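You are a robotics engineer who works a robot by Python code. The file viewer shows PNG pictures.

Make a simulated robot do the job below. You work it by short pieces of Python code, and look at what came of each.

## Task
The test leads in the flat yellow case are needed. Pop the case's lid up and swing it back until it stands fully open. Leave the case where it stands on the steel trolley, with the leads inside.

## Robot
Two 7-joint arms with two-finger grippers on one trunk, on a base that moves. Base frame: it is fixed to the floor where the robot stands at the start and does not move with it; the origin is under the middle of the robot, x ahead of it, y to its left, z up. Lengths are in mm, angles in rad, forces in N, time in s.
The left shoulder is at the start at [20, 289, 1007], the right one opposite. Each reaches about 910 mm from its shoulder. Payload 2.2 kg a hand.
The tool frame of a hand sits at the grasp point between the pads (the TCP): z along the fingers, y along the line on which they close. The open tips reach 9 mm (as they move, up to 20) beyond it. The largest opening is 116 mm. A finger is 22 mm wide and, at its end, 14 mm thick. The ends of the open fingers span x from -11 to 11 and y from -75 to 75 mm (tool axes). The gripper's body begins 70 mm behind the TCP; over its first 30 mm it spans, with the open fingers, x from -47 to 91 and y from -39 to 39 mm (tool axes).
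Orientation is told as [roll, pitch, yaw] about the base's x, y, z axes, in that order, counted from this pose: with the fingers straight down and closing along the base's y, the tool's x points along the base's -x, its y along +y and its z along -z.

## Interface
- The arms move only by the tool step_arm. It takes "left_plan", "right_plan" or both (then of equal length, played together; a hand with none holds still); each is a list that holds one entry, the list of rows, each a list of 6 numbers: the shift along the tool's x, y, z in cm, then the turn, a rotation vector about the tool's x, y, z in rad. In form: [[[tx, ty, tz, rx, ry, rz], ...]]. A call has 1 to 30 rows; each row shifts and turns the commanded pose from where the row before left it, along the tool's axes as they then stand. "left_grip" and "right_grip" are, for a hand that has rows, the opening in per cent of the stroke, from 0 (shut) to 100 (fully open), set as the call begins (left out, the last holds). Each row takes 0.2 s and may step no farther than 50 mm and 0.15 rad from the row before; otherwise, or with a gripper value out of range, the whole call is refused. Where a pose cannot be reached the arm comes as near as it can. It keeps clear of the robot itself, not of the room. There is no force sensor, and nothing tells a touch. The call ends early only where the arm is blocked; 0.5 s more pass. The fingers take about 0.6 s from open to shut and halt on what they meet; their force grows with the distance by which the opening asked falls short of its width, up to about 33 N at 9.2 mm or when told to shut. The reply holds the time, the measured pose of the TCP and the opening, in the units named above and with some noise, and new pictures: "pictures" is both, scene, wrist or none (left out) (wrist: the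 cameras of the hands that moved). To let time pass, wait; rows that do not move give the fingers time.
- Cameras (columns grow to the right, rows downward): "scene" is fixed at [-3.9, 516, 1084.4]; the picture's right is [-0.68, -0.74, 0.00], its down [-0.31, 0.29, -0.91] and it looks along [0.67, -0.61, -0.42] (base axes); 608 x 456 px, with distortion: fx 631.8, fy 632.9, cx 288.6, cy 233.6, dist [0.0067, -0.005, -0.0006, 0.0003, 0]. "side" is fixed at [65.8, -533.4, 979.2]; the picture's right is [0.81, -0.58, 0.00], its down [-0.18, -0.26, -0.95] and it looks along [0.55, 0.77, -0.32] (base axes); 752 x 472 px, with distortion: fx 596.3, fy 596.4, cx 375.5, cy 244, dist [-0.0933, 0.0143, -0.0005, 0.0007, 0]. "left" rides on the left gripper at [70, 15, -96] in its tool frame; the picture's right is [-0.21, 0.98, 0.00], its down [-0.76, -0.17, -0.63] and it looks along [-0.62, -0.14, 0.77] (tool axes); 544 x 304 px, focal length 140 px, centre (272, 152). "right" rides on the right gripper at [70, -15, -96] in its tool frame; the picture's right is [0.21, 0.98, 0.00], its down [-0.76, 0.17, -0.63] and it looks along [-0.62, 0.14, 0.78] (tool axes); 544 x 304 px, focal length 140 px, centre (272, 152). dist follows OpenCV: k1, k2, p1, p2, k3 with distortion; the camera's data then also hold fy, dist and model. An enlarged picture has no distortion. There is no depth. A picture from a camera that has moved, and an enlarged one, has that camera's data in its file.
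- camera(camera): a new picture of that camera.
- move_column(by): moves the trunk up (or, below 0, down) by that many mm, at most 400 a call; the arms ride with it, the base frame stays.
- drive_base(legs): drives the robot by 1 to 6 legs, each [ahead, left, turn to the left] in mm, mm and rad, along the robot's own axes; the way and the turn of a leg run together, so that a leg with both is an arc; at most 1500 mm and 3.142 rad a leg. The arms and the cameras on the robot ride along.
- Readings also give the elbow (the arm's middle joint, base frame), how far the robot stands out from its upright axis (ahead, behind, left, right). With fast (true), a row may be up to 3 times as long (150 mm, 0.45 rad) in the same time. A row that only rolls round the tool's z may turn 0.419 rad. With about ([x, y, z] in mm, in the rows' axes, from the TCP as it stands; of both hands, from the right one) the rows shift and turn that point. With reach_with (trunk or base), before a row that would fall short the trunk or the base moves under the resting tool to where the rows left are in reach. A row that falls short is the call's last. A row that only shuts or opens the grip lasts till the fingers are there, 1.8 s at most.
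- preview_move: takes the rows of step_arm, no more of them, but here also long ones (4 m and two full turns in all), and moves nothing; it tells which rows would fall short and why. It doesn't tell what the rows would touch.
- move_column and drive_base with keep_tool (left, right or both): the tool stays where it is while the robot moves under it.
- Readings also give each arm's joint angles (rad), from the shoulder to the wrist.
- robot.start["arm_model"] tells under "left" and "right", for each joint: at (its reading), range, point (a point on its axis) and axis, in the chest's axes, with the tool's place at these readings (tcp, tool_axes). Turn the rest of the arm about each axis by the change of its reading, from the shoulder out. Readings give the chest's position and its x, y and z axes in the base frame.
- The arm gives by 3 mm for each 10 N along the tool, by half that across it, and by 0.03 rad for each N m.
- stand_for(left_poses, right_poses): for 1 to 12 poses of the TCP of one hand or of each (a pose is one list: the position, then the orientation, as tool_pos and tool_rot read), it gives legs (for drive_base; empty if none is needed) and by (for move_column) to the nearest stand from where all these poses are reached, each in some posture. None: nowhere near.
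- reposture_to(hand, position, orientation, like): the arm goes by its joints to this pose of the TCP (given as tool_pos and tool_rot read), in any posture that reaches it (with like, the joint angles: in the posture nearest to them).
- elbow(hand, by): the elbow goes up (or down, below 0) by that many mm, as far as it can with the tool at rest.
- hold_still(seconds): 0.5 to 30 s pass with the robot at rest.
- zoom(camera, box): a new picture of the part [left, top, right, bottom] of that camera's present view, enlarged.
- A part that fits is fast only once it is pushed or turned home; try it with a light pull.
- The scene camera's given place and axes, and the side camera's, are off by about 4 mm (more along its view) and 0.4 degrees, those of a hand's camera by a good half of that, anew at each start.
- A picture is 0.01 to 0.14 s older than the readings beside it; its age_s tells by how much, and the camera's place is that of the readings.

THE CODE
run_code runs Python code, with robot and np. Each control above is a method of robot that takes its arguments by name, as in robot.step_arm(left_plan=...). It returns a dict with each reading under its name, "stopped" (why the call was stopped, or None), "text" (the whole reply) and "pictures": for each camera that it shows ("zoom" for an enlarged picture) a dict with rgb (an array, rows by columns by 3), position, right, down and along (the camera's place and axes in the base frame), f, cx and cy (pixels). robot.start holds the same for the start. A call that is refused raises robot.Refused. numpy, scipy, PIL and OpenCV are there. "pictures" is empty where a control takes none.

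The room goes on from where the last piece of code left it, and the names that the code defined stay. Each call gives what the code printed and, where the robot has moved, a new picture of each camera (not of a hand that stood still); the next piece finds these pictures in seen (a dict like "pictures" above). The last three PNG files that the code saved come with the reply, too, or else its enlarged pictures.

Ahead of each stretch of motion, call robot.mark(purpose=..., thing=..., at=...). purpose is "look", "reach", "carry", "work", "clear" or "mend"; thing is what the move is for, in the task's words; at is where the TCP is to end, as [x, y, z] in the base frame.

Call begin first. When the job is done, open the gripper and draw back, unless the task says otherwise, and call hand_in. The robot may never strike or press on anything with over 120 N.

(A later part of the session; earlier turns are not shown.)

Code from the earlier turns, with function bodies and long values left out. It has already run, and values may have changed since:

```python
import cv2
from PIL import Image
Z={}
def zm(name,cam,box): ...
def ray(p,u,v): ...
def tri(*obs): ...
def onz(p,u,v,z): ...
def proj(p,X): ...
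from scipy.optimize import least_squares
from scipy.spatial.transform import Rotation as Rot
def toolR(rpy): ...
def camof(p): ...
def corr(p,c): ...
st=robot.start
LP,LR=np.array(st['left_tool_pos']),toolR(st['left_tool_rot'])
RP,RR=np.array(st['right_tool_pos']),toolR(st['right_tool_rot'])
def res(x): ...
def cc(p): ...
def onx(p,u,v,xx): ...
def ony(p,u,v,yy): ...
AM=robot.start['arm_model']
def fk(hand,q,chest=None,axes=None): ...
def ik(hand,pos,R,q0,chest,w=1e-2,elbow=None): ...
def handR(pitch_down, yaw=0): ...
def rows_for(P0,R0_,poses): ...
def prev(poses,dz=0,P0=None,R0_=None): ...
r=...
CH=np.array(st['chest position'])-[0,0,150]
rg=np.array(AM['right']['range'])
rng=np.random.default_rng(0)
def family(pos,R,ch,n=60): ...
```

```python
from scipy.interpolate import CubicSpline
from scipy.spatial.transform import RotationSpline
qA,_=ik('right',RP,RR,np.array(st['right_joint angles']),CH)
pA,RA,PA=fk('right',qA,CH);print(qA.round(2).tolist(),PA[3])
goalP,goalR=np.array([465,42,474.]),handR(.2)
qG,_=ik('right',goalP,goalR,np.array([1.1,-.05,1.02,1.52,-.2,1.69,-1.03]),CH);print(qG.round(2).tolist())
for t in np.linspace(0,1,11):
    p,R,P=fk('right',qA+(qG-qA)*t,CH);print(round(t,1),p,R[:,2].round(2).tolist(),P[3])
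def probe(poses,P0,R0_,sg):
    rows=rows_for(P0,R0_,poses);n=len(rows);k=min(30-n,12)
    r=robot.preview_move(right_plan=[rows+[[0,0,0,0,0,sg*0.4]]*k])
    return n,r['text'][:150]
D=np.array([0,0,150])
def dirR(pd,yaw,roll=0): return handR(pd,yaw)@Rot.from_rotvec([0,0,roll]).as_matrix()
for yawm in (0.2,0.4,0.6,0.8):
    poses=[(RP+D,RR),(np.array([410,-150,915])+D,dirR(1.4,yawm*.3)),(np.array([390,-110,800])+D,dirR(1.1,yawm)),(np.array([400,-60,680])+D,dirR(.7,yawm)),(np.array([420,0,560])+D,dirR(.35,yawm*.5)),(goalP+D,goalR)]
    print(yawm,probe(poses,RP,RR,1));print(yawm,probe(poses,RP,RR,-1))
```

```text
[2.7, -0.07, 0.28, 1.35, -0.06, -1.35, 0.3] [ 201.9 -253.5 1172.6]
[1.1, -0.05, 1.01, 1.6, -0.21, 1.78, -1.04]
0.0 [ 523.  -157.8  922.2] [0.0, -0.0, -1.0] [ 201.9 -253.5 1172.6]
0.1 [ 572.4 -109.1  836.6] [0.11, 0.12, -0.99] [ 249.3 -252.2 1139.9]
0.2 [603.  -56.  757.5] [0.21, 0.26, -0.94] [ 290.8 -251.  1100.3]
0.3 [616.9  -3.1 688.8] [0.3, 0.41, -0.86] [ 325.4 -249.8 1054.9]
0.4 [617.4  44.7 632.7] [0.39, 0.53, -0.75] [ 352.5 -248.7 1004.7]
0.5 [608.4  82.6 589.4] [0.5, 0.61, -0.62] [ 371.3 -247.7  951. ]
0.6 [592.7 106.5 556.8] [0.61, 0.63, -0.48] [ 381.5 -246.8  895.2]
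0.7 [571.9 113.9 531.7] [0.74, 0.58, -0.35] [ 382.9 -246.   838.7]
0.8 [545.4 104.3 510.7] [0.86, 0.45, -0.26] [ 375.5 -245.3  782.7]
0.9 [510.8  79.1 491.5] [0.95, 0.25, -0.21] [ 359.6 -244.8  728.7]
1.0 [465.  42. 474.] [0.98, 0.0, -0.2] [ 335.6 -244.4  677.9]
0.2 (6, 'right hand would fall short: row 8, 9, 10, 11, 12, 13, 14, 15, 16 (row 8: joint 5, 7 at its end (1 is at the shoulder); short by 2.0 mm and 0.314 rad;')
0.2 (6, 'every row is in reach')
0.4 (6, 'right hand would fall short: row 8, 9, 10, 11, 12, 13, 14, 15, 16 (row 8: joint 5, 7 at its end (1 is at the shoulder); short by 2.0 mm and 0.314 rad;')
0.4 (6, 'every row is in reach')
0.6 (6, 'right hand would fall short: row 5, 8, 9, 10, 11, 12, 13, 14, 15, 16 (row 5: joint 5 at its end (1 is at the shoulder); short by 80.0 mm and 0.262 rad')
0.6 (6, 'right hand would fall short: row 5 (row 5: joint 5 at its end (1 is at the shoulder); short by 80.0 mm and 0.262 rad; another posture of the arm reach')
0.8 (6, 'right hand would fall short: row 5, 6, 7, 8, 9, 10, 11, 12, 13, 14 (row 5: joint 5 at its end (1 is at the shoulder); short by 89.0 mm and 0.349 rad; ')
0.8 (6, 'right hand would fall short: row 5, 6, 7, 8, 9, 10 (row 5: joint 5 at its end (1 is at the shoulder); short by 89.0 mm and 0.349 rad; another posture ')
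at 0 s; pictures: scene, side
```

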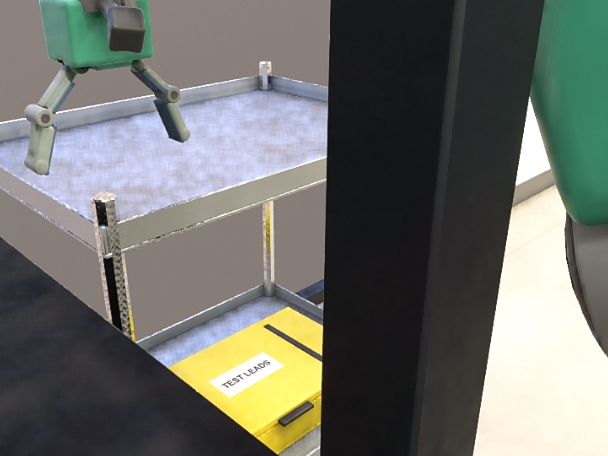

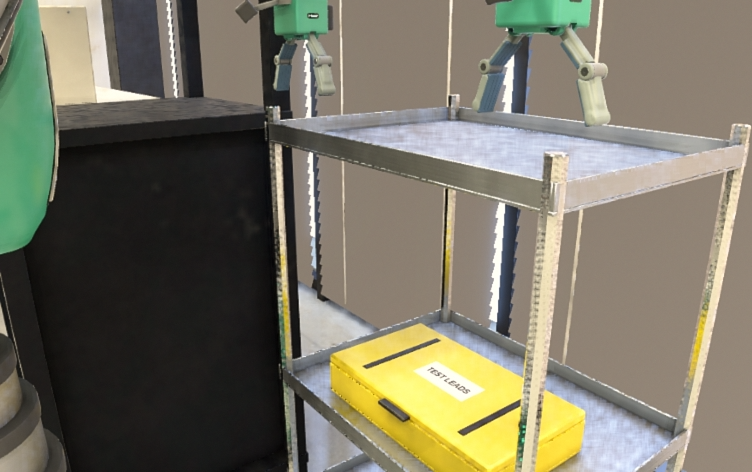

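```python
C0=np.array(st['chest position'])
# points on the hand (tool frame)
HP=np.array([[a,b,c] for a in(-12,12) for b in(-20,20) for c in(20,-40)]+[[a,b,c] for a in(-47,100) for b in(-45,45) for c in(-70,-130)]+[[a,b,c] for a in(-50,50) for b in(-50,50) for c in(-170,-250)],float)
BOX={'top':([458,-232,838],[875,315,872]),'mid':([458,-232,415],[875,315,450]),'case':([502,-136,420],[718,222,495]),'postFR':([464,-232,0],[489,-206,893]),'postFL':([458,287,0],[483,312,893])}
def dbox(P,b):
    lo,hi=np.array(b[0]),np.array(b[1]);return np.linalg.norm(np.maximum(np.maximum(lo-P,P-hi),0),axis=1).min()
def dense(P):
    return np.array([P[i]+(P[j]-P[i])*t for i in range(len(P)) for j in range(i+1,len(P)) for t in(0,.25,.5,.75,1)])
HPd=np.vstack([dense(HP[:8]),dense(HP[8:16]),dense(HP[16:])])
def clear(q,ch):
    p,R,P=fk('right',q,ch);H=p+HPd@R.T
    arm=np.array([P[i]+(P[i+1]-P[i])*t for i in(2,3,4) for t in np.linspace(0,1,8)])
    return {k:(int(dbox(H,b)),int(dbox(arm,b)-60)) for k,b in BOX.items()}
viaP,viaR=np.array([375,-125,885.]),dirR(1.35,0.15)
qV,e=ik('right',viaP,viaR,np.array(st['right_joint angles']),C0);print(qV.round(2).tolist(),e,fk('right',qV,C0)[2][3],clear(qV,C0),clear(qV,CH))
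goalP=np.array([445,42,490.])
qG,_=ik('right',goalP,goalR,np.array([0.95,.02,1.2,1.52,-.4,1.65,-1.2]),CH);print(qG.round(2).tolist())
for t in np.linspace(0,1,11):
    q=qV+(qG-qV)*t;p,R,P=fk('right',q,CH);print(round(t,1),p,R[:,2].round(2).tolist(),P[3],clear(q,CH))
```

```text
[2.9, -0.16, 0.43, 2.26, -0.06, -0.39, 0.37] 0.00786958725660882 [ 132.5 -216.9 1347.6] {'top': (64, 190), 'mid': (421, 590), 'case': (388, 557), 'postFR': (94, 187), 'postFL': (374, 419)} {'top': (50, 83), 'mid': (275, 444), 'case': (248, 414), 'postFR': (66, 99), 'postFL': (367, 380)}
[0.95, 0.03, 1.19, 1.68, -0.41, 1.8, -1.25]
0.0 [ 375. -125.  735.] [0.22, 0.03, -0.98] [ 132.5 -216.9 1197.6] {'top': (50, 83), 'mid': (275, 444), 'case': (248, 414), 'postFR': (66, 99), 'postFL': (367, 380)}
0.1 [395.1 -61.  694.6] [0.24, 0.22, -0.95] [ 195.9 -221.8 1170.8] {'top': (36, 54), 'mid': (228, 395), 'case': (200, 365), 'postFR': (90, 95), 'postFL': (311, 349)}
0.2 [404.2   4.8 662.8] [0.25, 0.42, -0.87] [ 252.9 -226.7 1132.4] {'top': (32, 46), 'mid': (191, 348), 'case': (167, 319), 'postFR': (105, 100), 'postFL': (257, 323)}
0.3 [407.5  66.2 642.2] [0.27, 0.6, -0.75] [ 301.6 -231.8 1083.7] {'top': (44, 49), 'mid': (169, 304), 'case': (145, 278), 'postFR': (124, 89), 'postFL': (196, 301)}
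0.4 [410.9 116.9 631.6] [0.32, 0.74, -0.6] [ 340.2 -237.1 1026.6] {'top': (69, 42), 'mid': (158, 265), 'case': (133, 244), 'postFR': (143, 61), 'postFL': (148, 282)}
0.5 [418.9 152.  626.5] [0.4, 0.81, -0.43] [ 367.1 -242.4  963.2] {'top': (109, 22), 'mid': (133, 232), 'case': (125, 216), 'postFR': (162, 33), 'postFL': (113, 267)}
0.6 [432.5 167.8 620.3] [0.54, 0.8, -0.27] [ 381.5 -247.9  895.9] {'top': (150, 15), 'mid': (108, 204), 'case': (114, 196), 'postFR': (182, 22), 'postFL': (93, 256)}
0.7 [449.1 162.9 606.2] [0.69, 0.7, -0.16] [ 382.9 -253.5  826.9] {'top': (179, 18), 'mid': (83, 183), 'case': (96, 184), 'postFR': (208, 22), 'postFL': (95, 250)}
0.8 [462.1 138.  579.5] [0.84, 0.53, -0.12] [ 371.1 -259.3  759. ] {'top': (206, 60), 'mid': (62, 170), 'case': (68, 176), 'postFR': (233, 34), 'postFL': (120, 249)}
0.9 [463.3  96.1 539.5] [0.95, 0.28, -0.14] [ 346.7 -265.3  694.5] {'top': (245, 124), 'mid': (66, 160), 'case': (31, 161), 'postFR': (238, 59), 'postFL': (164, 254)}
1.0 [445.  42. 490.] [0.98, 0.0, -0.2] [ 310.5 -271.4  635.9] {'top': (296, 193), 'mid': (24, 146), 'case': (35, 160), 'postFR': (217, 95), 'postFL': (212, 266)}
at 0 s; pictures: none, as the robot has not moved
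```

```python
def path(keys,n):
    P=np.array([k[0] for k in keys],float);Rs=Rot.from_matrix([k[1] for k in keys])
    d=np.r_[0,np.cumsum([max(np.linalg.norm(P[i+1]-P[i])/50,(Rs[i].inv()*Rs[i+1]).magnitude()/.15) for i in range(len(P)-1)])]
    cs=CubicSpline(d,P,bc_type='natural');rs=RotationSpline(d,Rs)
    t=np.linspace(0,d[-1],n+1)[1:]
    return [(cs(a),rs(a).as_matrix()) for a in t]
def follow(poses,q,ch,w=1e-2):
    out=[]
    for P,R in poses:
        q,e=ik('right',P,R,q,ch,w=w);out.append(q)
    return out
def probe2(poses,P0,R0_):
    rows=rows_for(P0,R0_,poses)
    r=robot.preview_move(right_plan=[rows+[[0,0,0,0,0,0.7]]*3])
    return len(rows),r['text'][:130]
q0=np.array(st['right_joint angles'])
goalH=np.array([445,42,640.])
for yawm in (0.3,0.45,0.6,0.8,1.0):
    keys=[(RP,RR),([420,-140,918],dirR(1.4,yawm*.5)),([395,-90,860],dirR(1.1,yawm)),([400,-30,760],dirR(.7,yawm*.8)),(goalH,goalR)]
    ps=path(keys,18);qs=follow(ps,q0,C0)
    print(yawm,probe2(ps,RP,RR));print('   J5',[round(q[4],1) for q in qs]);print('   J6',[round(q[5],1) for q in qs])
```

```text
0.3 (18, 'right hand would fall short: row 19, 20, 21 (row 19: joint 5, 7 at its end (1 is at the shoulder); short by 2.0 mm and 0.192 rad; ')
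   J5 [np.float64(-0.1), np.float64(-0.1), np.float64(-0.1), np.float64(-0.1), np.float64(-0.1), np.float64(-0.1), np.float64(-0.1), np.float64(-0.1), np.float64(0.2), np.float64(0.4), np.float64(0.5), np.float64(0.6), np.float64(0.6), np.float64(0.6), np.float64(0.6), np.float64(0.5), np.float64(0.5), np.float64(0.4)]
   J6 [np.float64(-0.9), np.float64(-0.8), np.float64(-0.7), np.float64(-0.5), np.float64(-0.4), np.float64(-0.2), np.float64(-0.0), np.float64(0.2), np.float64(0.4), np.float64(0.6), np.float64(0.8), np.float64(1.0), np.float64(1.2), np.float64(1.4), np.float64(1.5), np.float64(1.6), np.float64(1.7), np.float64(1.8)]
0.45 (18, 'every row is in reach')
   J5 [np.float64(-0.1), np.float64(-0.1), np.float64(-0.1), np.float64(-0.1), np.float64(-0.2), np.float64(-0.2), np.float64(-0.2), np.float64(-0.1), np.float64(-0.1), np.float64(0.2), np.float64(0.3), np.float64(0.4), np.float64(0.5), np.float64(0.5), np.float64(0.5), np.float64(0.5), np.float64(0.5), np.float64(0.4)]
   J6 [np.float64(-0.8), np.float64(-0.7), np.float64(-0.6), np.float64(-0.5), np.float64(-0.4), np.float64(-0.2), np.float64(-0.0), np.float64(0.2), np.float64(0.4), np.float64(0.6), np.float64(0.8), np.float64(1.0), np.float64(1.2), np.float64(1.4), np.float64(1.5), np.float64(1.6), np.float64(1.7), np.float64(1.8)]
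0.6 (18, 'every row is in reach')
   J5 [np.float64(-0.1), np.float64(-0.1), np.float64(-0.1), np.float64(-0.2), np.float64(-0.2), np.float64(-0.2), np.float64(-0.3), np.float64(-0.2), np.float64(-0.2), np.float64(-0.1), np.float64(0.1), np.float64(0.3), np.float64(0.4), np.float64(0.4), np.float64(0.5), np.float64(0.5), np.float64(0.4), np.float64(0.4)]
   J6 [np.float64(-0.8), np.float64(-0.7), np.float64(-0.6), np.float64(-0.5), np.float64(-0.4), np.float64(-0.2), np.float64(-0.0), np.float64(0.2), np.float64(0.4), np.float64(0.6), np.float64(0.9), np.float64(1.1), np.float64(1.2), np.float64(1.4), np.float64(1.5), np.float64(1.6), np.float64(1.7), np.float64(1.8)]
0.8 (18, 'every row is in reach')
   J5 [np.float64(-0.1), np.float64(-0.1), np.float64(-0.2), np.float64(-0.2), np.float64(-0.3), np.float64(-0.3), np.float64(-0.4), np.float64(-0.4), np.float64(-0.3), np.float64(-0.2), np.float64(-0.1), np.float64(0.1), np.float64(0.2), np.float64(0.3), np.float64(0.4), np.float64(0.4), np.float64(0.4), np.float64(0.4)]
   J6 [np.float64(-0.9), np.float64(-0.7), np.float64(-0.7), np.float64(-0.6), np.float64(-0.4), np.float64(-0.3), np.float64(-0.2), np.float64(0.0), np.float64(0.3), np.float64(0.6), np.float64(0.9), np.float64(1.1), np.float64(1.2), np.float64(1.4), np.float64(1.5), np.float64(1.6), np.float64(1.7), np.float64(1.8)]
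1.0 (18, 'every row is in reach')
   J5 [np.float64(-0.1), np.float64(-0.2), np.float64(-0.2), np.float64(-0.2), np.float64(-0.3), np.float64(-0.4), np.float64(-0.4), np.float64(-0.5), np.float64(-0.4), np.float64(-0.4), np.float64(-0.2), np.float64(-0.1), np.float64(0.0), np.float64(0.2), np.float64(0.3), np.float64(0.4), np.float64(0.4), np.float64(0.4)]
   J6 [np.float64(-0.9), np.float64(-0.8), np.float64(-0.7), np.float64(-0.6), np.float64(-0.5), np.float64(-0.4), np.float64(-0.3), np.float64(-0.1), np.float64(0.2), np.float64(0.5), np.float64(0.8), np.float64(1.0), np.float64(1.2), np.float64(1.4), np.float64(1.5), np.float64(1.6), np.float64(1.7), np.float64(1.8)]
at 0 s; pictures: scene, side
```

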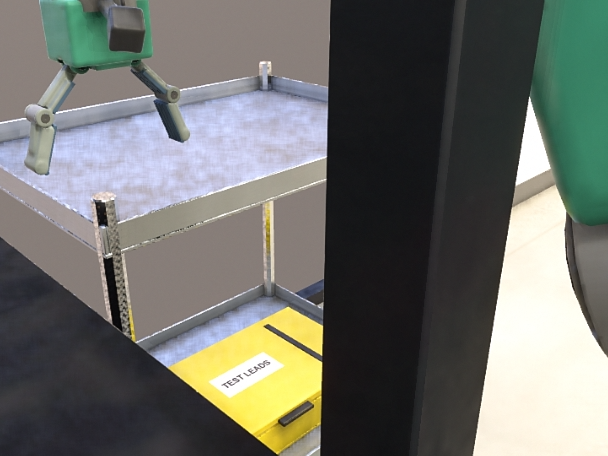

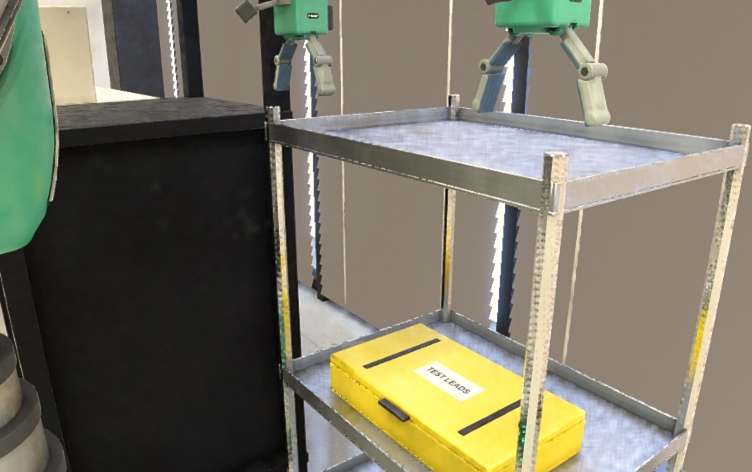

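```python
goalH=np.array([455,42,636.]);YAW=0.016;PD=0.2
goalR=dirR(PD,YAW);yawm=0.6
keys=[(RP,RR),([425,-140,925],dirR(1.4,yawm*.5)),([392,-90,862],dirR(1.1,yawm)),([400,-30,760],dirR(.7,yawm*.8)),(goalH,goalR)]
ps=path(keys,20);qs=follow(ps,q0,C0)
rows=rows_for(RP,RR,ps)
print(max(np.linalg.norm(r[:3]) for r in rows),max(np.linalg.norm(r[3:]) for r in rows))
for (P,R),q in zip(ps,qs): print(P,fk('right',q,C0)[2][3],{k:v for k,v in clear(q,C0).items() if k in('top','postFR','mid')})
print(probe2(ps,RP,RR))
print(robot.preview_move(right_plan=[rows])['text'])
```

```text
3.0865745465096754 0.10095719046241187
[ 492.5 -154.2  925.6] [ 214.6 -250.  1314.5] {'top': (33, 201), 'mid': (455, 623), 'postFR': (33, 185)}
[ 463.9 -150.   927.8] [ 189.3 -254.8 1329.6] {'top': (34, 202), 'mid': (456, 624), 'postFR': (37, 187)}
[ 439.  -144.6  927.4] [ 168.  -259.5 1340.4] {'top': (36, 205), 'mid': (456, 624), 'postFR': (48, 191)}
[ 419.6 -137.6  923.2] [ 153.4 -263.7 1346.8] {'top': (37, 205), 'mid': (453, 621), 'postFR': (60, 194)}
[ 406.3 -128.5  914.5] [ 147.2 -266.5 1349.3] {'top': (38, 202), 'mid': (445, 613), 'postFR': (74, 192)}
[ 398.2 -117.9  901.9] [ 148.5 -265.5 1348.8] {'top': (37, 195), 'mid': (432, 599), 'postFR': (88, 186)}
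[ 393.9 -106.   885.8] [ 155.4 -258.1 1345.5] {'top': (37, 183), 'mid': (416, 581), 'postFR': (101, 177)}
[392.2 -93.1 866.7] [ 166.1 -241.4 1339.1] {'top': (38, 169), 'mid': (397, 559), 'postFR': (99, 166)}
[391.8 -79.6 845.4] [ 178.7 -214.  1328.1] {'top': (38, 155), 'mid': (376, 533), 'postFR': (102, 156)}
[392.5 -65.9 822.5] [ 192.8 -178.8 1310.2] {'top': (44, 144), 'mid': (353, 505), 'postFR': (112, 151)}
[394.2 -52.2 799. ] [ 206.9 -140.8 1284.6] {'top': (50, 137), 'mid': (329, 476), 'postFR': (122, 151)}
[397.2 -39.  775.8] [ 239.7 -133.1 1254.8] {'top': (54, 137), 'mid': (306, 446), 'postFR': (133, 159)}
[401.3 -26.5 753.9] [ 273.8 -132.4 1219.3] {'top': (59, 141), 'mid': (284, 418), 'postFR': (143, 170)}
[406.7 -14.9 733.6] [ 301.4 -131.9 1180.6] {'top': (67, 138), 'mid': (264, 392), 'postFR': (153, 170)}
[413.1  -4.2 715. ] [ 322.  -131.6 1141.1] {'top': (79, 127), 'mid': (246, 367), 'postFR': (163, 162)}
[420.5   5.9 697.6] [ 336.3 -131.4 1102.1] {'top': (93, 112), 'mid': (228, 343), 'postFR': (173, 149)}
[428.5  15.4 681.3] [ 345.3 -131.2 1064. ] {'top': (107, 94), 'mid': (205, 319), 'postFR': (183, 134)}
[437.   24.5 665.8] [ 349.5 -131.1 1026.8] {'top': (122, 77), 'mid': (182, 295), 'postFR': (193, 120)}
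[445.9  33.3 650.8] [ 349.6 -131.   990.2] {'top': (138, 65), 'mid': (159, 271), 'postFR': (203, 105)}
[455.  42. 636.] [ 345.5 -130.9  953.5] {'top': (154, 61), 'mid': (136, 247), 'postFR': (213, 92)}
(20, 'every row is in reach')
every row is in reach
at 0 s; pictures: scene, side
```

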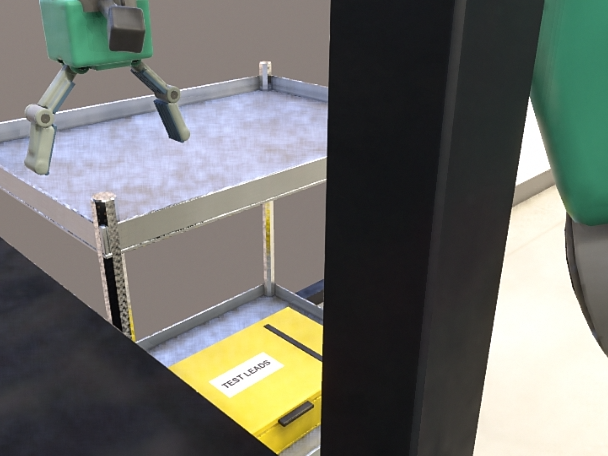

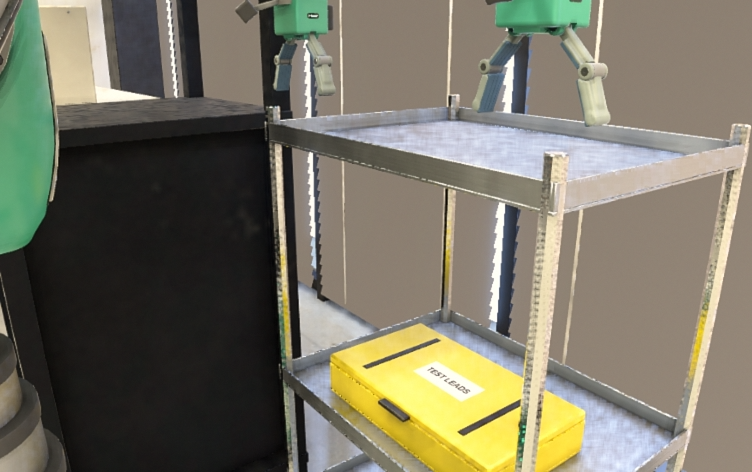

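```python
robot.mark(purpose='reach',thing="the tab of the yellow case's lid",at=[float(a) for a in goalH])
r=robot.step_arm(right_plan=[rows],right_grip=0)
print(r['text'])
```

```text
clock: 5.5
left_tool_pos: [505.5, 268.0, 922.0]
left_tool_rot: [0.0, 0.002, 0.001]
left_gripper_width: 114.1
left_joint angles: [2.66, -0.03, 0.035, 1.744, 0.012, -0.915, 0.037]
left_elbow: [212.9, 277.9, 1312.8]
right_tool_pos: [453.2, 42.3, 637.8]
right_tool_rot: [0.018, -1.367, 0.0]
right_gripper_width: 0.0
right_joint angles: [1.433, -0.309, 0.67, 1.684, 0.276, 1.812, -0.609]
right_elbow: [355.1, -157.5, 934.2]
right joints allow a turn about the tool's z of: [4.887, -0.349]
trunk travel left (down, up): [-150.0, 340.0]
robot x, y, heading: [0.8, 4.6, -0.003]
stands out: [553.0, 275.0, 349.0, 359.0]
chest position: [2.8, 1.6, 1003.4]
chest axes: [[1.0, 0.0, -0.004], [0.0, 1.0, -0.0017], [0.004, 0.0017, 1.0]]
at 6 s; pictures: scene, right, side
```

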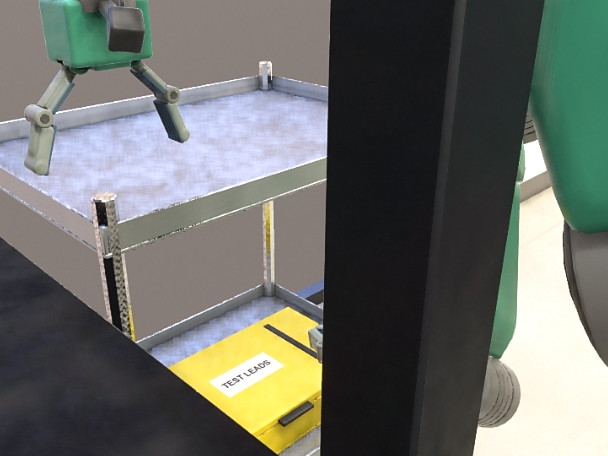

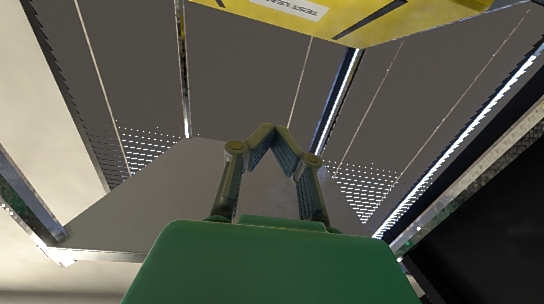

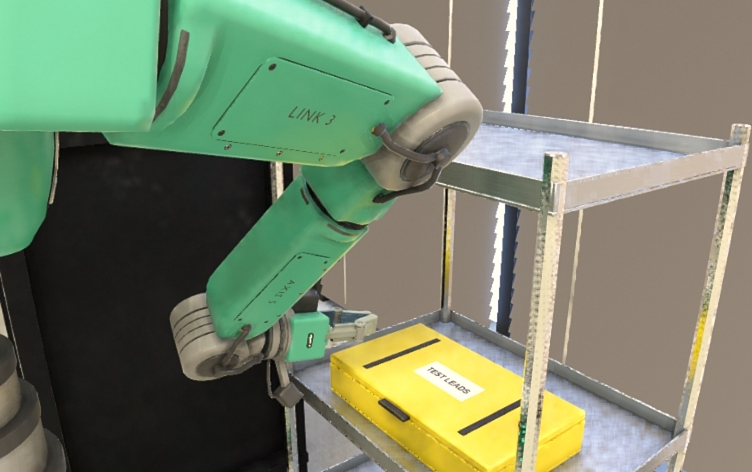

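```python
robot.mark(purpose='reach',thing="the tab of the yellow case's lid",at=[453.,42.,488.])
r=robot.move_column(by=-150,keep_tool='left')
print(r['text'])
zm('a1','side',[300,350,480,465]);zm('a2','scene',[240,375,340,456])
```

```text
clock: 8.4
left_tool_pos: [507.0, 266.7, 923.7]
left_tool_rot: [0.0, 0.002, 0.001]
left_gripper_width: 114.1
left_joint angles: [2.806, -0.023, 0.035, 1.497, 0.01, -1.307, 0.038]
left_elbow: [168.8, 280.2, 1190.5]
right_tool_pos: [454.3, 42.3, 488.6]
right_tool_rot: [0.019, -1.367, -0.001]
right_gripper_width: 0.0
right_joint angles: [1.429, -0.307, 0.67, 1.681, 0.271, 1.812, -0.611]
right_elbow: [354.5, -157.5, 784.6]
trunk travel left (down, up): [0.0, 490.0]
robot x, y, heading: [0.8, 4.6, -0.003]
stands out: [553.0, 275.0, 348.0, 359.0]
chest position: [1.9, 1.3, 855.7]
chest axes: [[1.0, 0.0, -0.0037], [0.0, 1.0, -0.0016], [0.0037, 0.0016, 1.0]]
a1 2378.5 317.3 -424.4 (472, 752, 3)
a2 3551.3 296.1 -793.4 (454, 608, 3)
at 8 s; pictures: scene, right, side, 049_zoom.png, 050_zoom.png
```

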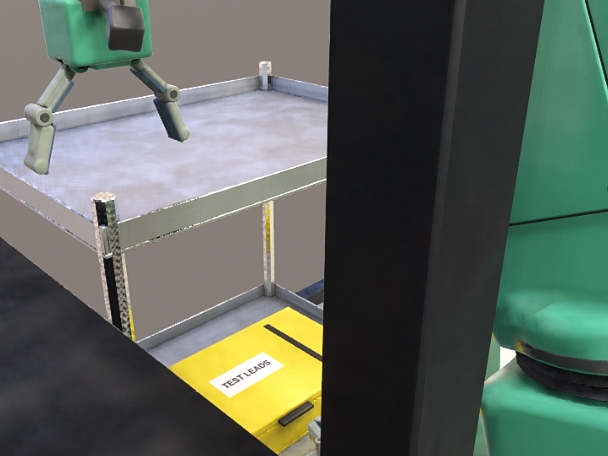

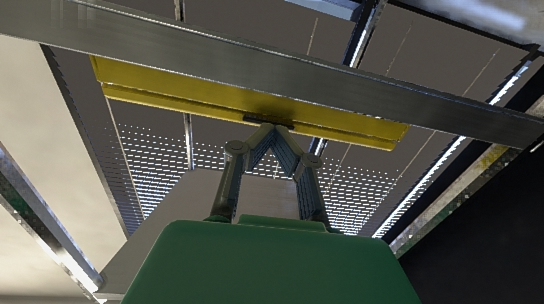

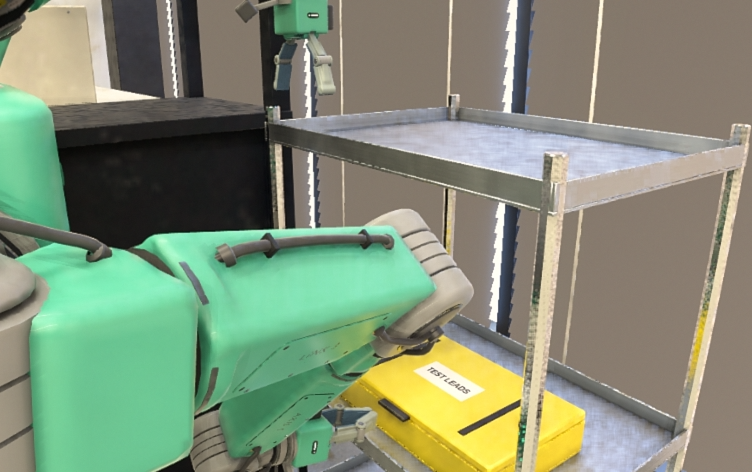

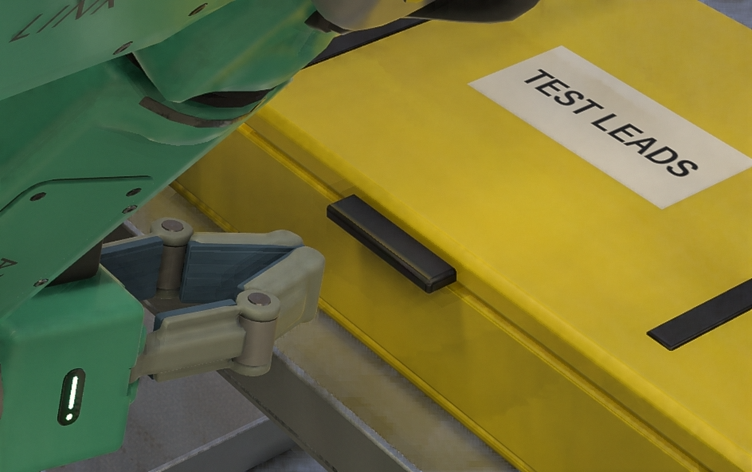

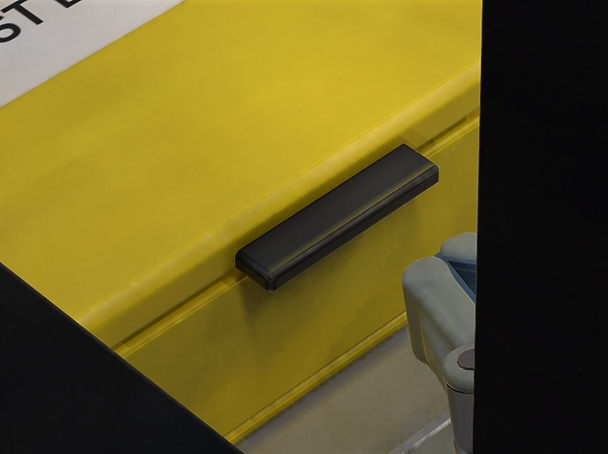

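```python
cur=r
def pose(r): return np.array(r['right_tool_pos']),toolR(r['right_tool_rot'])
def overlay(z,name,P,R,pts,extra=[],cal=True):
    p=cc(z) if cal else z;im=np.ascontiguousarray(z['rgb']).copy()
    for a in pts:
        u=proj(p,P+R@np.array(a,float));cv2.circle(im,(int(round(u[0])),int(round(u[1]))),2,(255,0,0),-1)
    for a in extra:
        u=proj(p,a);cv2.circle(im,(int(round(u[0])),int(round(u[1]))),2,(0,255,255),-1)
    Image.fromarray(im).save(name+'.png')
P,R=pose(cur)
zm('a3','side',[325,385,425,455]);zm('a4','scene',[265,400,335,456]);zm('a5','right',[215,95,335,175])
TAB=[[514.5,71,486.1],[515.4,13,486.3],[502.5,70.6,485.8],[503.7,12.8,485.9],[503.6,12.6,481.4],[502.4,71,481.4]]
tp=[[xx,0,zz] for xx in(-11,11) for zz in(0,10,20)]
overlay(Z['a3'],'o1',P,R,tp,TAB);overlay(Z['a4'],'o2',P,R,tp,TAB);overlay(Z['a5'],'o3',P,R,tp,TAB,cal=False)
```

```text
a3 3906.6 379.6 -929.0 (472, 752, 3)
a4 5142.2 211.0 -1352.3 (454, 608, 3)
a5 532.5 260.6 216.6 (304, 544, 3)
at 8 s; pictures: o1.png, o2.png, o3.png
```

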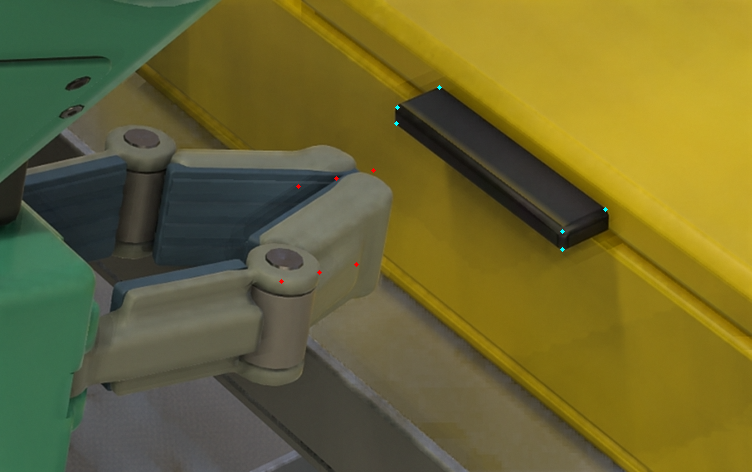

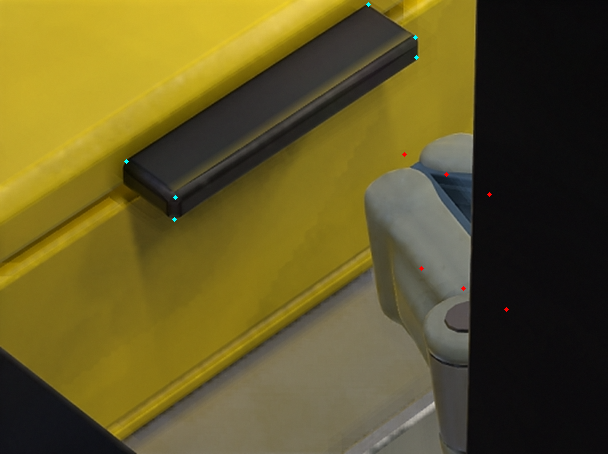

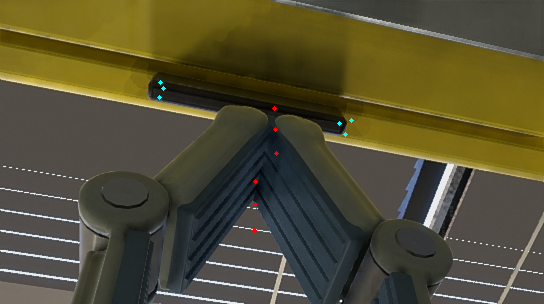

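```python
def plane(p,a,b):
    o,d1=ray(p,*a);_,d2=ray(p,*b);n=np.cross(d1,d2);return o,n/np.linalg.norm(n)
def line_at_y(pl1,pl2,y):
    A=np.array([pl1[1],pl2[1],[0,1,0]]);return np.linalg.solve(A,[pl1[1]@pl1[0],pl2[1]@pl2[0],y])
a3,a4=cc(Z['a3']),cc(Z['a4'])
pl_s=plane(a3,(305,341),(440,470));pl_c=plane(a4,(350,453),(435,404))
hr=seen['right']
pl_h=plane(hr,(95,55),(410,124))
for y in(42,0): print('side/scene',line_at_y(pl_s,pl_c,y),'side/hand',line_at_y(pl_s,pl_h,y))
print('left pivot',tri((a3,142,137),(a4,463,317)), P+R@np.array([-11.7,27,-27]))
HX,HZ=716.,479.
def Tcp(tip,R): return np.array(tip,float)-R@np.array([-11,0,17.5])
Rh=dirR(0.15,YAW)
hookP=Tcp([512,42,476.5],Rh);print(hookP)
app=[(np.array([464,42,476.]),dirR(0.18,YAW)),(np.array([474,42,469.5]),dirR(0.16,YAW)),(np.array([484,42,468.3]),Rh),(hookP,Rh)]
arc=[(Tcp([HX-185*np.cos(a),42,HZ+185*np.sin(a)],Rh),Rh) for a in np.radians(np.arange(15,121,15))]
print(robot.preview_move(right_plan=[rows_for(P,R,app+arc)])['text'])
CHn=np.array(cur['chest position'])
qs=follow(app+arc,np.array(cur['right_joint angles']),CHn)
for (Pp,_),q in zip(app+arc,qs): print(Pp,q.round(2).tolist(),fk('right',q,CHn)[2][3],{k:v for k,v in clear(q,CHn).items() if k in('top','postFR','mid')})
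```

```text
side/scene [472.2  42.  440.9] side/hand [466.2  42.  449.2]
side/scene [497.    0.  405.1] side/hand [464.8   0.  449.3]
left pivot (array([435.5,  69.5, 504.7]), array([0.1, 0.1])) [429.8  68.8 505.6]
[493.1  41.7 468.2]
every row is in reach
[464.  42. 476.] [1.4, -0.31, 0.64, 1.6, 0.25, 1.77, -0.61] [ 348.6 -157.7  772.9] {'top': (307, 67), 'mid': (10, 146), 'postFR': (210, 65)}
[474.   42.  469.5] [1.38, -0.32, 0.62, 1.55, 0.23, 1.75, -0.6] [ 346.6 -156.7  766.7] {'top': (314, 72), 'mid': (4, 134), 'postFR': (208, 67)}
[484.   42.  468.3] [1.38, -0.32, 0.61, 1.52, 0.22, 1.73, -0.6] [ 346.5 -157.2  765.7] {'top': (314, 72), 'mid': (3, 125), 'postFR': (206, 67)}
[493.1  41.7 468.2] [1.38, -0.31, 0.61, 1.5, 0.22, 1.71, -0.61] [ 347.4 -158.7  766.7] {'top': (313, 71), 'mid': (3, 117), 'postFR': (204, 65)}
[518.4  41.7 518.6] [1.51, -0.27, 0.67, 1.58, 0.26, 1.67, -0.65] [ 360.6 -170.6  810.4] {'top': (259, 41), 'mid': (23, 115), 'postFR': (201, 49)}
[536.8  41.7 563.2] [1.61, -0.24, 0.73, 1.64, 0.29, 1.64, -0.69] [ 367.2 -181.9  847.5] {'top': (212, 29), 'mid': (25, 131), 'postFR': (201, 39)}
[566.2  41.7 601.6] [1.69, -0.2, 0.77, 1.64, 0.32, 1.57, -0.73] [ 370.1 -193.7  877.5] {'top': (169, 16), 'mid': (63, 146), 'postFR': (201, 34)}
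[604.6  41.7 631. ] [1.74, -0.17, 0.79, 1.58, 0.34, 1.46, -0.78] [ 370.8 -202.9  896.3] {'top': (132, -1), 'mid': (92, 160), 'postFR': (196, 28)}
[649.2  41.7 649.4] [1.76, -0.16, 0.8, 1.45, 0.35, 1.33, -0.83] [ 371.1 -206.6  901. ] {'top': (108, -16), 'mid': (111, 170), 'postFR': (194, 21)}
[697.1  41.7 655.7] [1.73, -0.17, 0.79, 1.27, 0.35, 1.19, -0.88] [ 371.4 -202.6  890.1] {'top': (95, -31), 'mid': (117, 176), 'postFR': (193, 15)}
[744.9  41.7 649.4] [1.65, -0.21, 0.77, 1.03, 0.35, 1.03, -0.93] [ 369.6 -189.7  862.1] {'top': (101, -30), 'mid': (111, 170), 'postFR': (193, 16)}
[789.6  41.7 631. ] [1.5, -0.29, 0.75, 0.67, 0.35, 0.83, -1.0] [ 357.9 -162.8  811. ] {'top': (120, 2), 'mid': (92, 152), 'postFR': (199, 33)}
at 8 s; pictures: scene, side
```

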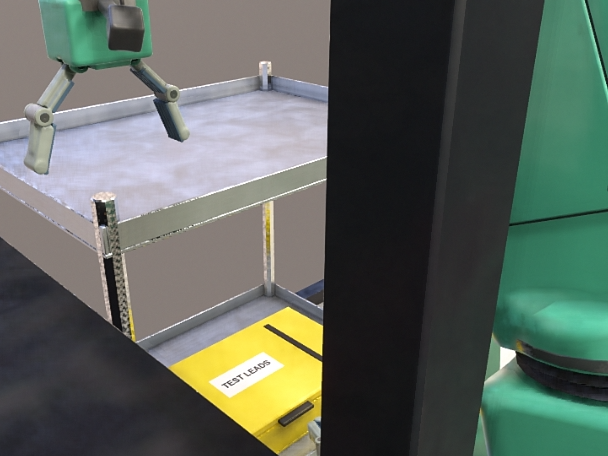

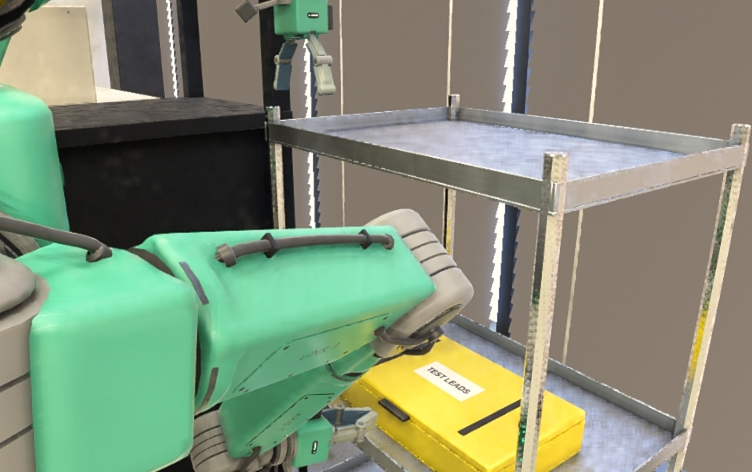

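```python
robot.mark(purpose='reach',thing="the tab of the yellow case's lid",at=[float(a) for a in hookP])
cur=robot.elbow(hand='right',by=-180)
print(cur['text'])
```

```text
clock: 10.0
left_tool_pos: [506.1, 267.3, 922.9]
left_tool_rot: [0.0, 0.002, 0.001]
left_gripper_width: 114.1
left_joint angles: [2.805, -0.021, 0.035, 1.496, 0.009, -1.309, 0.038]
left_elbow: [171.6, 279.0, 1189.9]
right_tool_pos: [454.2, 41.6, 487.6]
right_tool_rot: [0.007, -1.366, 0.004]
right_gripper_width: 0.0
right_joint angles: [0.829, 0.086, 1.339, 1.679, -0.552, 1.698, -1.386]
right_elbow: [283.2, -288.7, 604.1]
trunk travel left (down, up): [0.0, 490.0]
robot x, y, heading: [0.8, 4.6, -0.003]
stands out: [553.0, 275.0, 348.0, 357.0]
chest position: [3.6, 0.9, 856.0]
chest axes: [[1.0, 0.0, -0.0036], [-0.0001, 1.0, -0.0011], [0.0036, 0.0011, 1.0]]
at 10 s; pictures: scene, side
```

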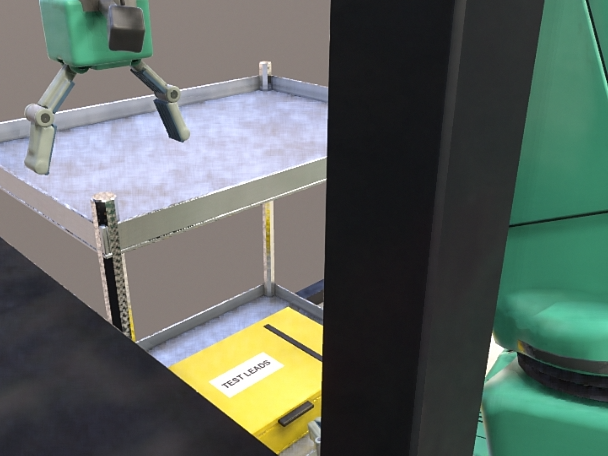

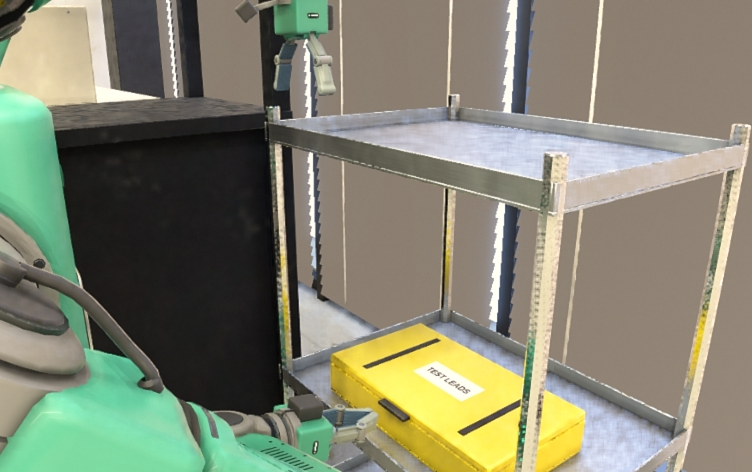

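```python
P,R=pose(cur)
app=[(np.array([462,42,477.5]),dirR(0.18,YAW)),(np.array([472,42,470]),dirR(0.16,YAW)),(np.array([482,42,468.2]),Rh),(np.array([489,41.8,468.2]),Rh),(hookP,Rh)]
cur=robot.step_arm(right_plan=[rows_for(P,R,app)])
cmdP,cmdR=hookP.copy(),Rh.copy()
print(cur['text'])
def look(tag,sbox=[340,380,440,450],cbox=[260,385,335,456],hbox=[215,95,335,175]):
    P,R=pose(cur)
    zm(tag+'s','side',sbox);zm(tag+'c','scene',cbox);zm(tag+'h','right',hbox)
    tp=[[-11,0,17.5],[11,0,17.5]]
    overlay(Z[tag+'s'],'o1',P,R,tp,TAB);overlay(Z[tag+'c'],'o2',P,R,tp,TAB);overlay(Z[tag+'h'],'o3',P,R,tp,TAB,cal=False)
look('b')
```

```text
clock: 11.4
left_tool_pos: [506.1, 267.2, 922.9]
left_tool_rot: [0.0, 0.002, 0.001]
left_gripper_width: 114.1
left_joint angles: [2.805, -0.021, 0.035, 1.496, 0.009, -1.307, 0.038]
left_elbow: [171.6, 279.0, 1189.9]
right_tool_pos: [492.2, 41.1, 467.8]
right_tool_rot: [-0.017, -1.422, 0.038]
right_gripper_width: 0.0
right_joint angles: [0.841, 0.07, 1.328, 1.524, -0.588, 1.59, -1.307]
right_elbow: [286.9, -288.8, 607.7]
right joints allow a turn about the tool's z of: [4.712, -2.443]
trunk travel left (down, up): [0.0, 490.0]
robot x, y, heading: [0.8, 4.6, -0.003]
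stands out: [553.0, 275.0, 348.0, 355.0]
chest position: [3.6, 0.9, 856.2]
chest axes: [[1.0, 0.0, -0.0036], [0.0, 1.0, -0.0011], [0.0036, 0.0011, 1.0]]
bs 3911.3 279.7 -896.9 (472, 752, 3)
bc 4053.8 246.9 -969.9 (454, 608, 3)
bh 532.5 260.6 216.6 (304, 544, 3)
at 11 s; pictures: scene, right, side, o1.png, o2.png, o3.png
```

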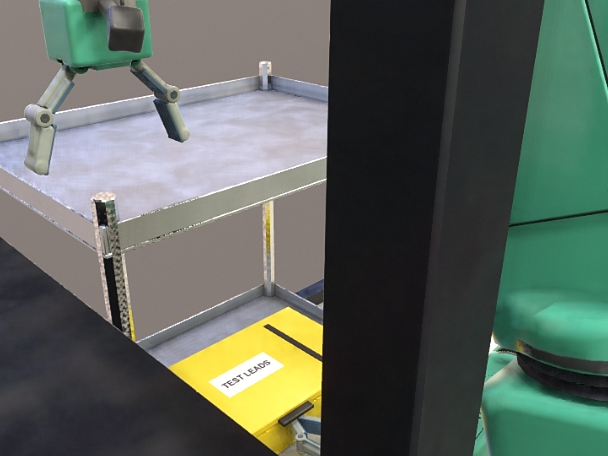

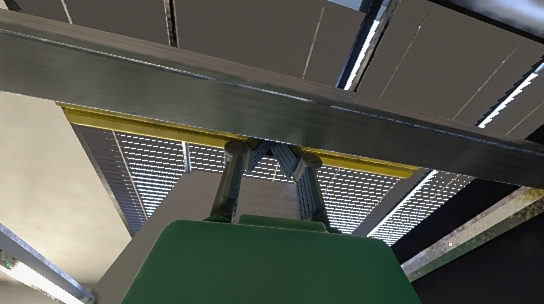

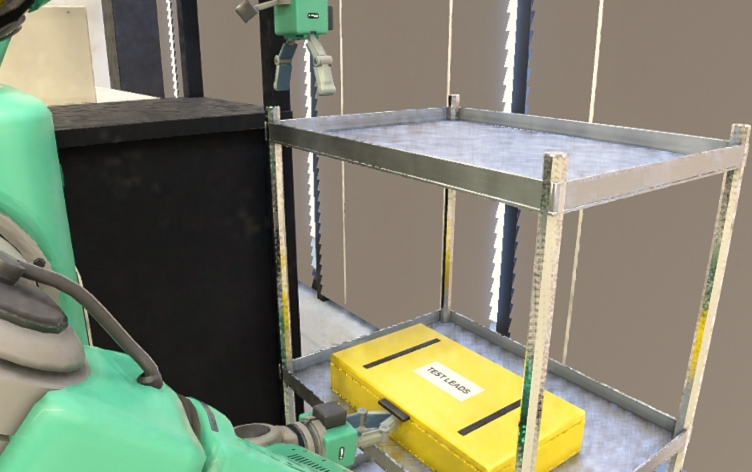

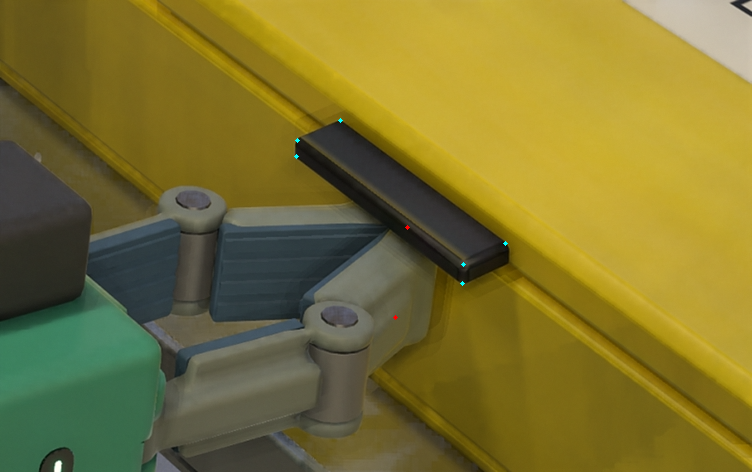

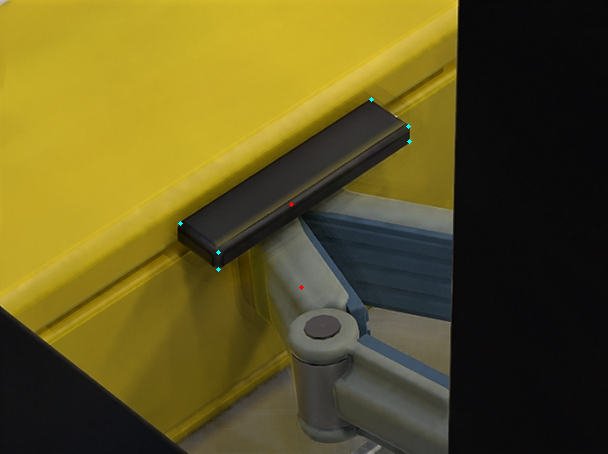

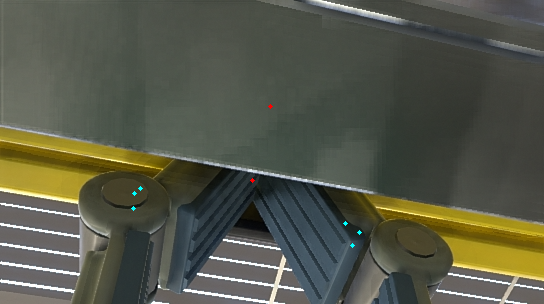

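```python
def go(poses,**k):
    global cur,cmdP,cmdR
    cur=robot.step_arm(right_plan=[rows_for(cmdP,cmdR,poses)],**k)
    cmdP,cmdR=np.array(poses[-1][0],float),poses[-1][1]
    print('stopped',cur['stopped'],'t',cur['clock'],'cmd',cmdP,'is',cur['right_tool_pos'],cur['right_tool_rot'],'elbow',cur['right_elbow'],'q',cur['right_joint angles'],'w',cur['right_gripper_width'])
ref=robot.zoom(camera='side',box=[300,300,620,472])['pictures']['zoom'];Z['ref']=ref
lift=[(hookP+[dx,0,dz],Rh) for dx,dz in((0.5,4),(1,8),(1.2,12),(1.4,16),(1.7,20),(2.2,25))]
robot.mark(purpose='work',thing="the yellow case's lid: pop it up",at=[float(a) for a in lift[-1][0]])
go(lift)
zm('p1','side',[300,300,620,472]);zm('p2','scene',[260,375,335,456]);zm('p3','side',[340,370,450,450])
```

```text
stopped None t 12.9 cmd [495.3  41.7 493.2] is [494.7, 41.4, 493.2] [-0.019, -1.42, 0.038] elbow [292.9, -289.7, 614.3] q [0.864, 0.082, 1.358, 1.588, -0.569, 1.613, -1.361] w 0.0
p1 1365.0 175.6 -97.4 (472, 752, 3)
p2 3551.3 254.0 -793.4 (454, 608, 3)
p3 3421.4 262.8 -726.1 (472, 752, 3)
at 13 s; pictures: scene, right, side, 066_zoom.png, 067_zoom.png, 068_zoom.png
```

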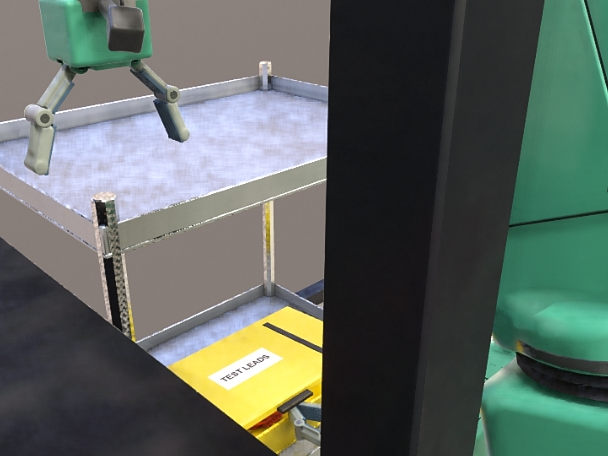

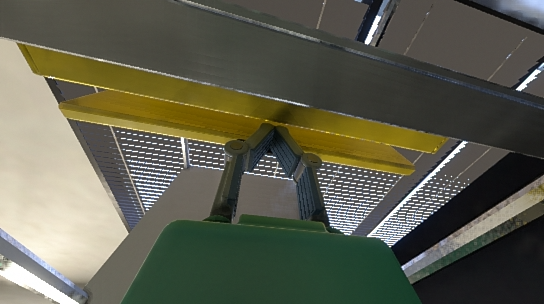

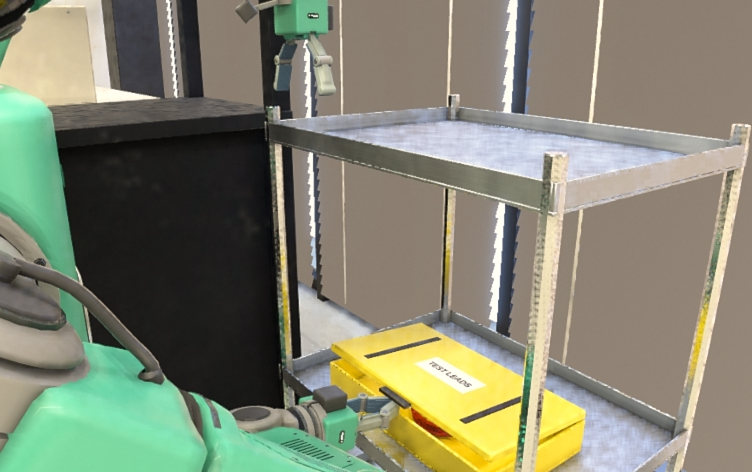

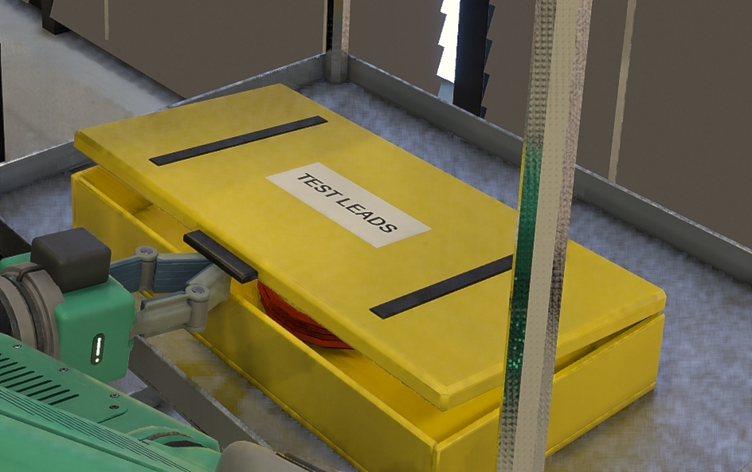

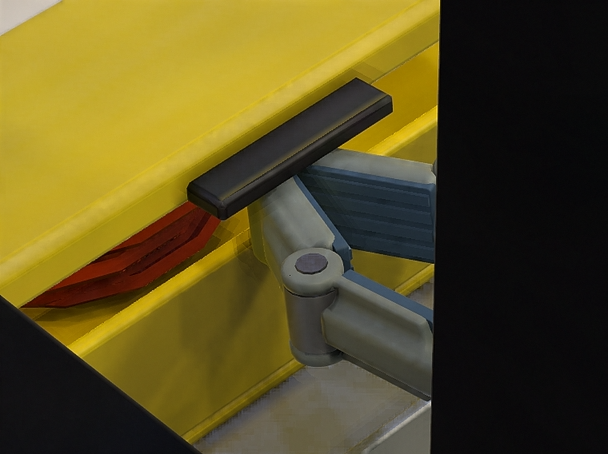

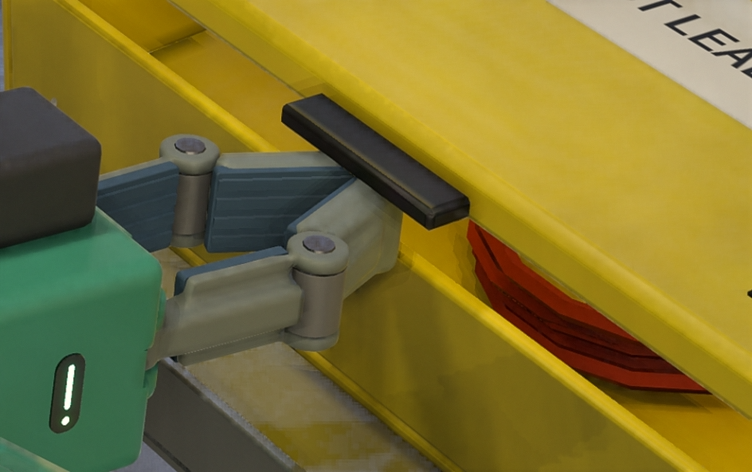

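```python
p1,p2,p3=cc(Z['p1']),cc(Z['p2']),cc(Z['p3'])
for n,a,b in(('tLb',(323,94),(189,185)),('tRb',(467,196),(357,77)),('tLf',(283,106),(221,200)),('tRf',(429,211),(391,96)),('tRfb',(430,229),(392,112)),('tLfb',(282,121),(221,220))):
    print(n,tri((p3,*a),(p2,*b)))
P,R=pose(cur)
pv=tri((p3,189,146),(p2,311,263))[0];print('pivot in tool',R.T@(pv-P))
zm('p4','right',[200,90,350,180]);zm('p5','right',[20,40,200,150]);zm('p6','side',[520,385,600,445])
```

```text
tLb (array([516.7,  70.9, 505.6]), array([0.1, 0.1]))
tRb (array([517.3,  13.3, 506.4]), array([0., 0.]))
tLf (array([504.6,  70.6, 507.4]), array([0.7, 0.7]))
tRf (array([505.4,  12.9, 507.2]), array([0.1, 0.1]))
tRfb (array([505.4,  12.6, 502.2]), array([0.1, 0.1]))
tLfb (array([504.4,  71.2, 502.4]), array([0.2, 0.2]))
pivot in tool [-11.   28.3 -21.4]
p4 473.3 261.9 209.4 (304, 544, 3)
p5 387.3 719.7 309.5 (304, 544, 3)
p6 4433.1 -1021.0 -1059.4 (472, 752, 3)
at 13 s; pictures: 070_zoom.png, 071_zoom.png, 072_zoom.png
```

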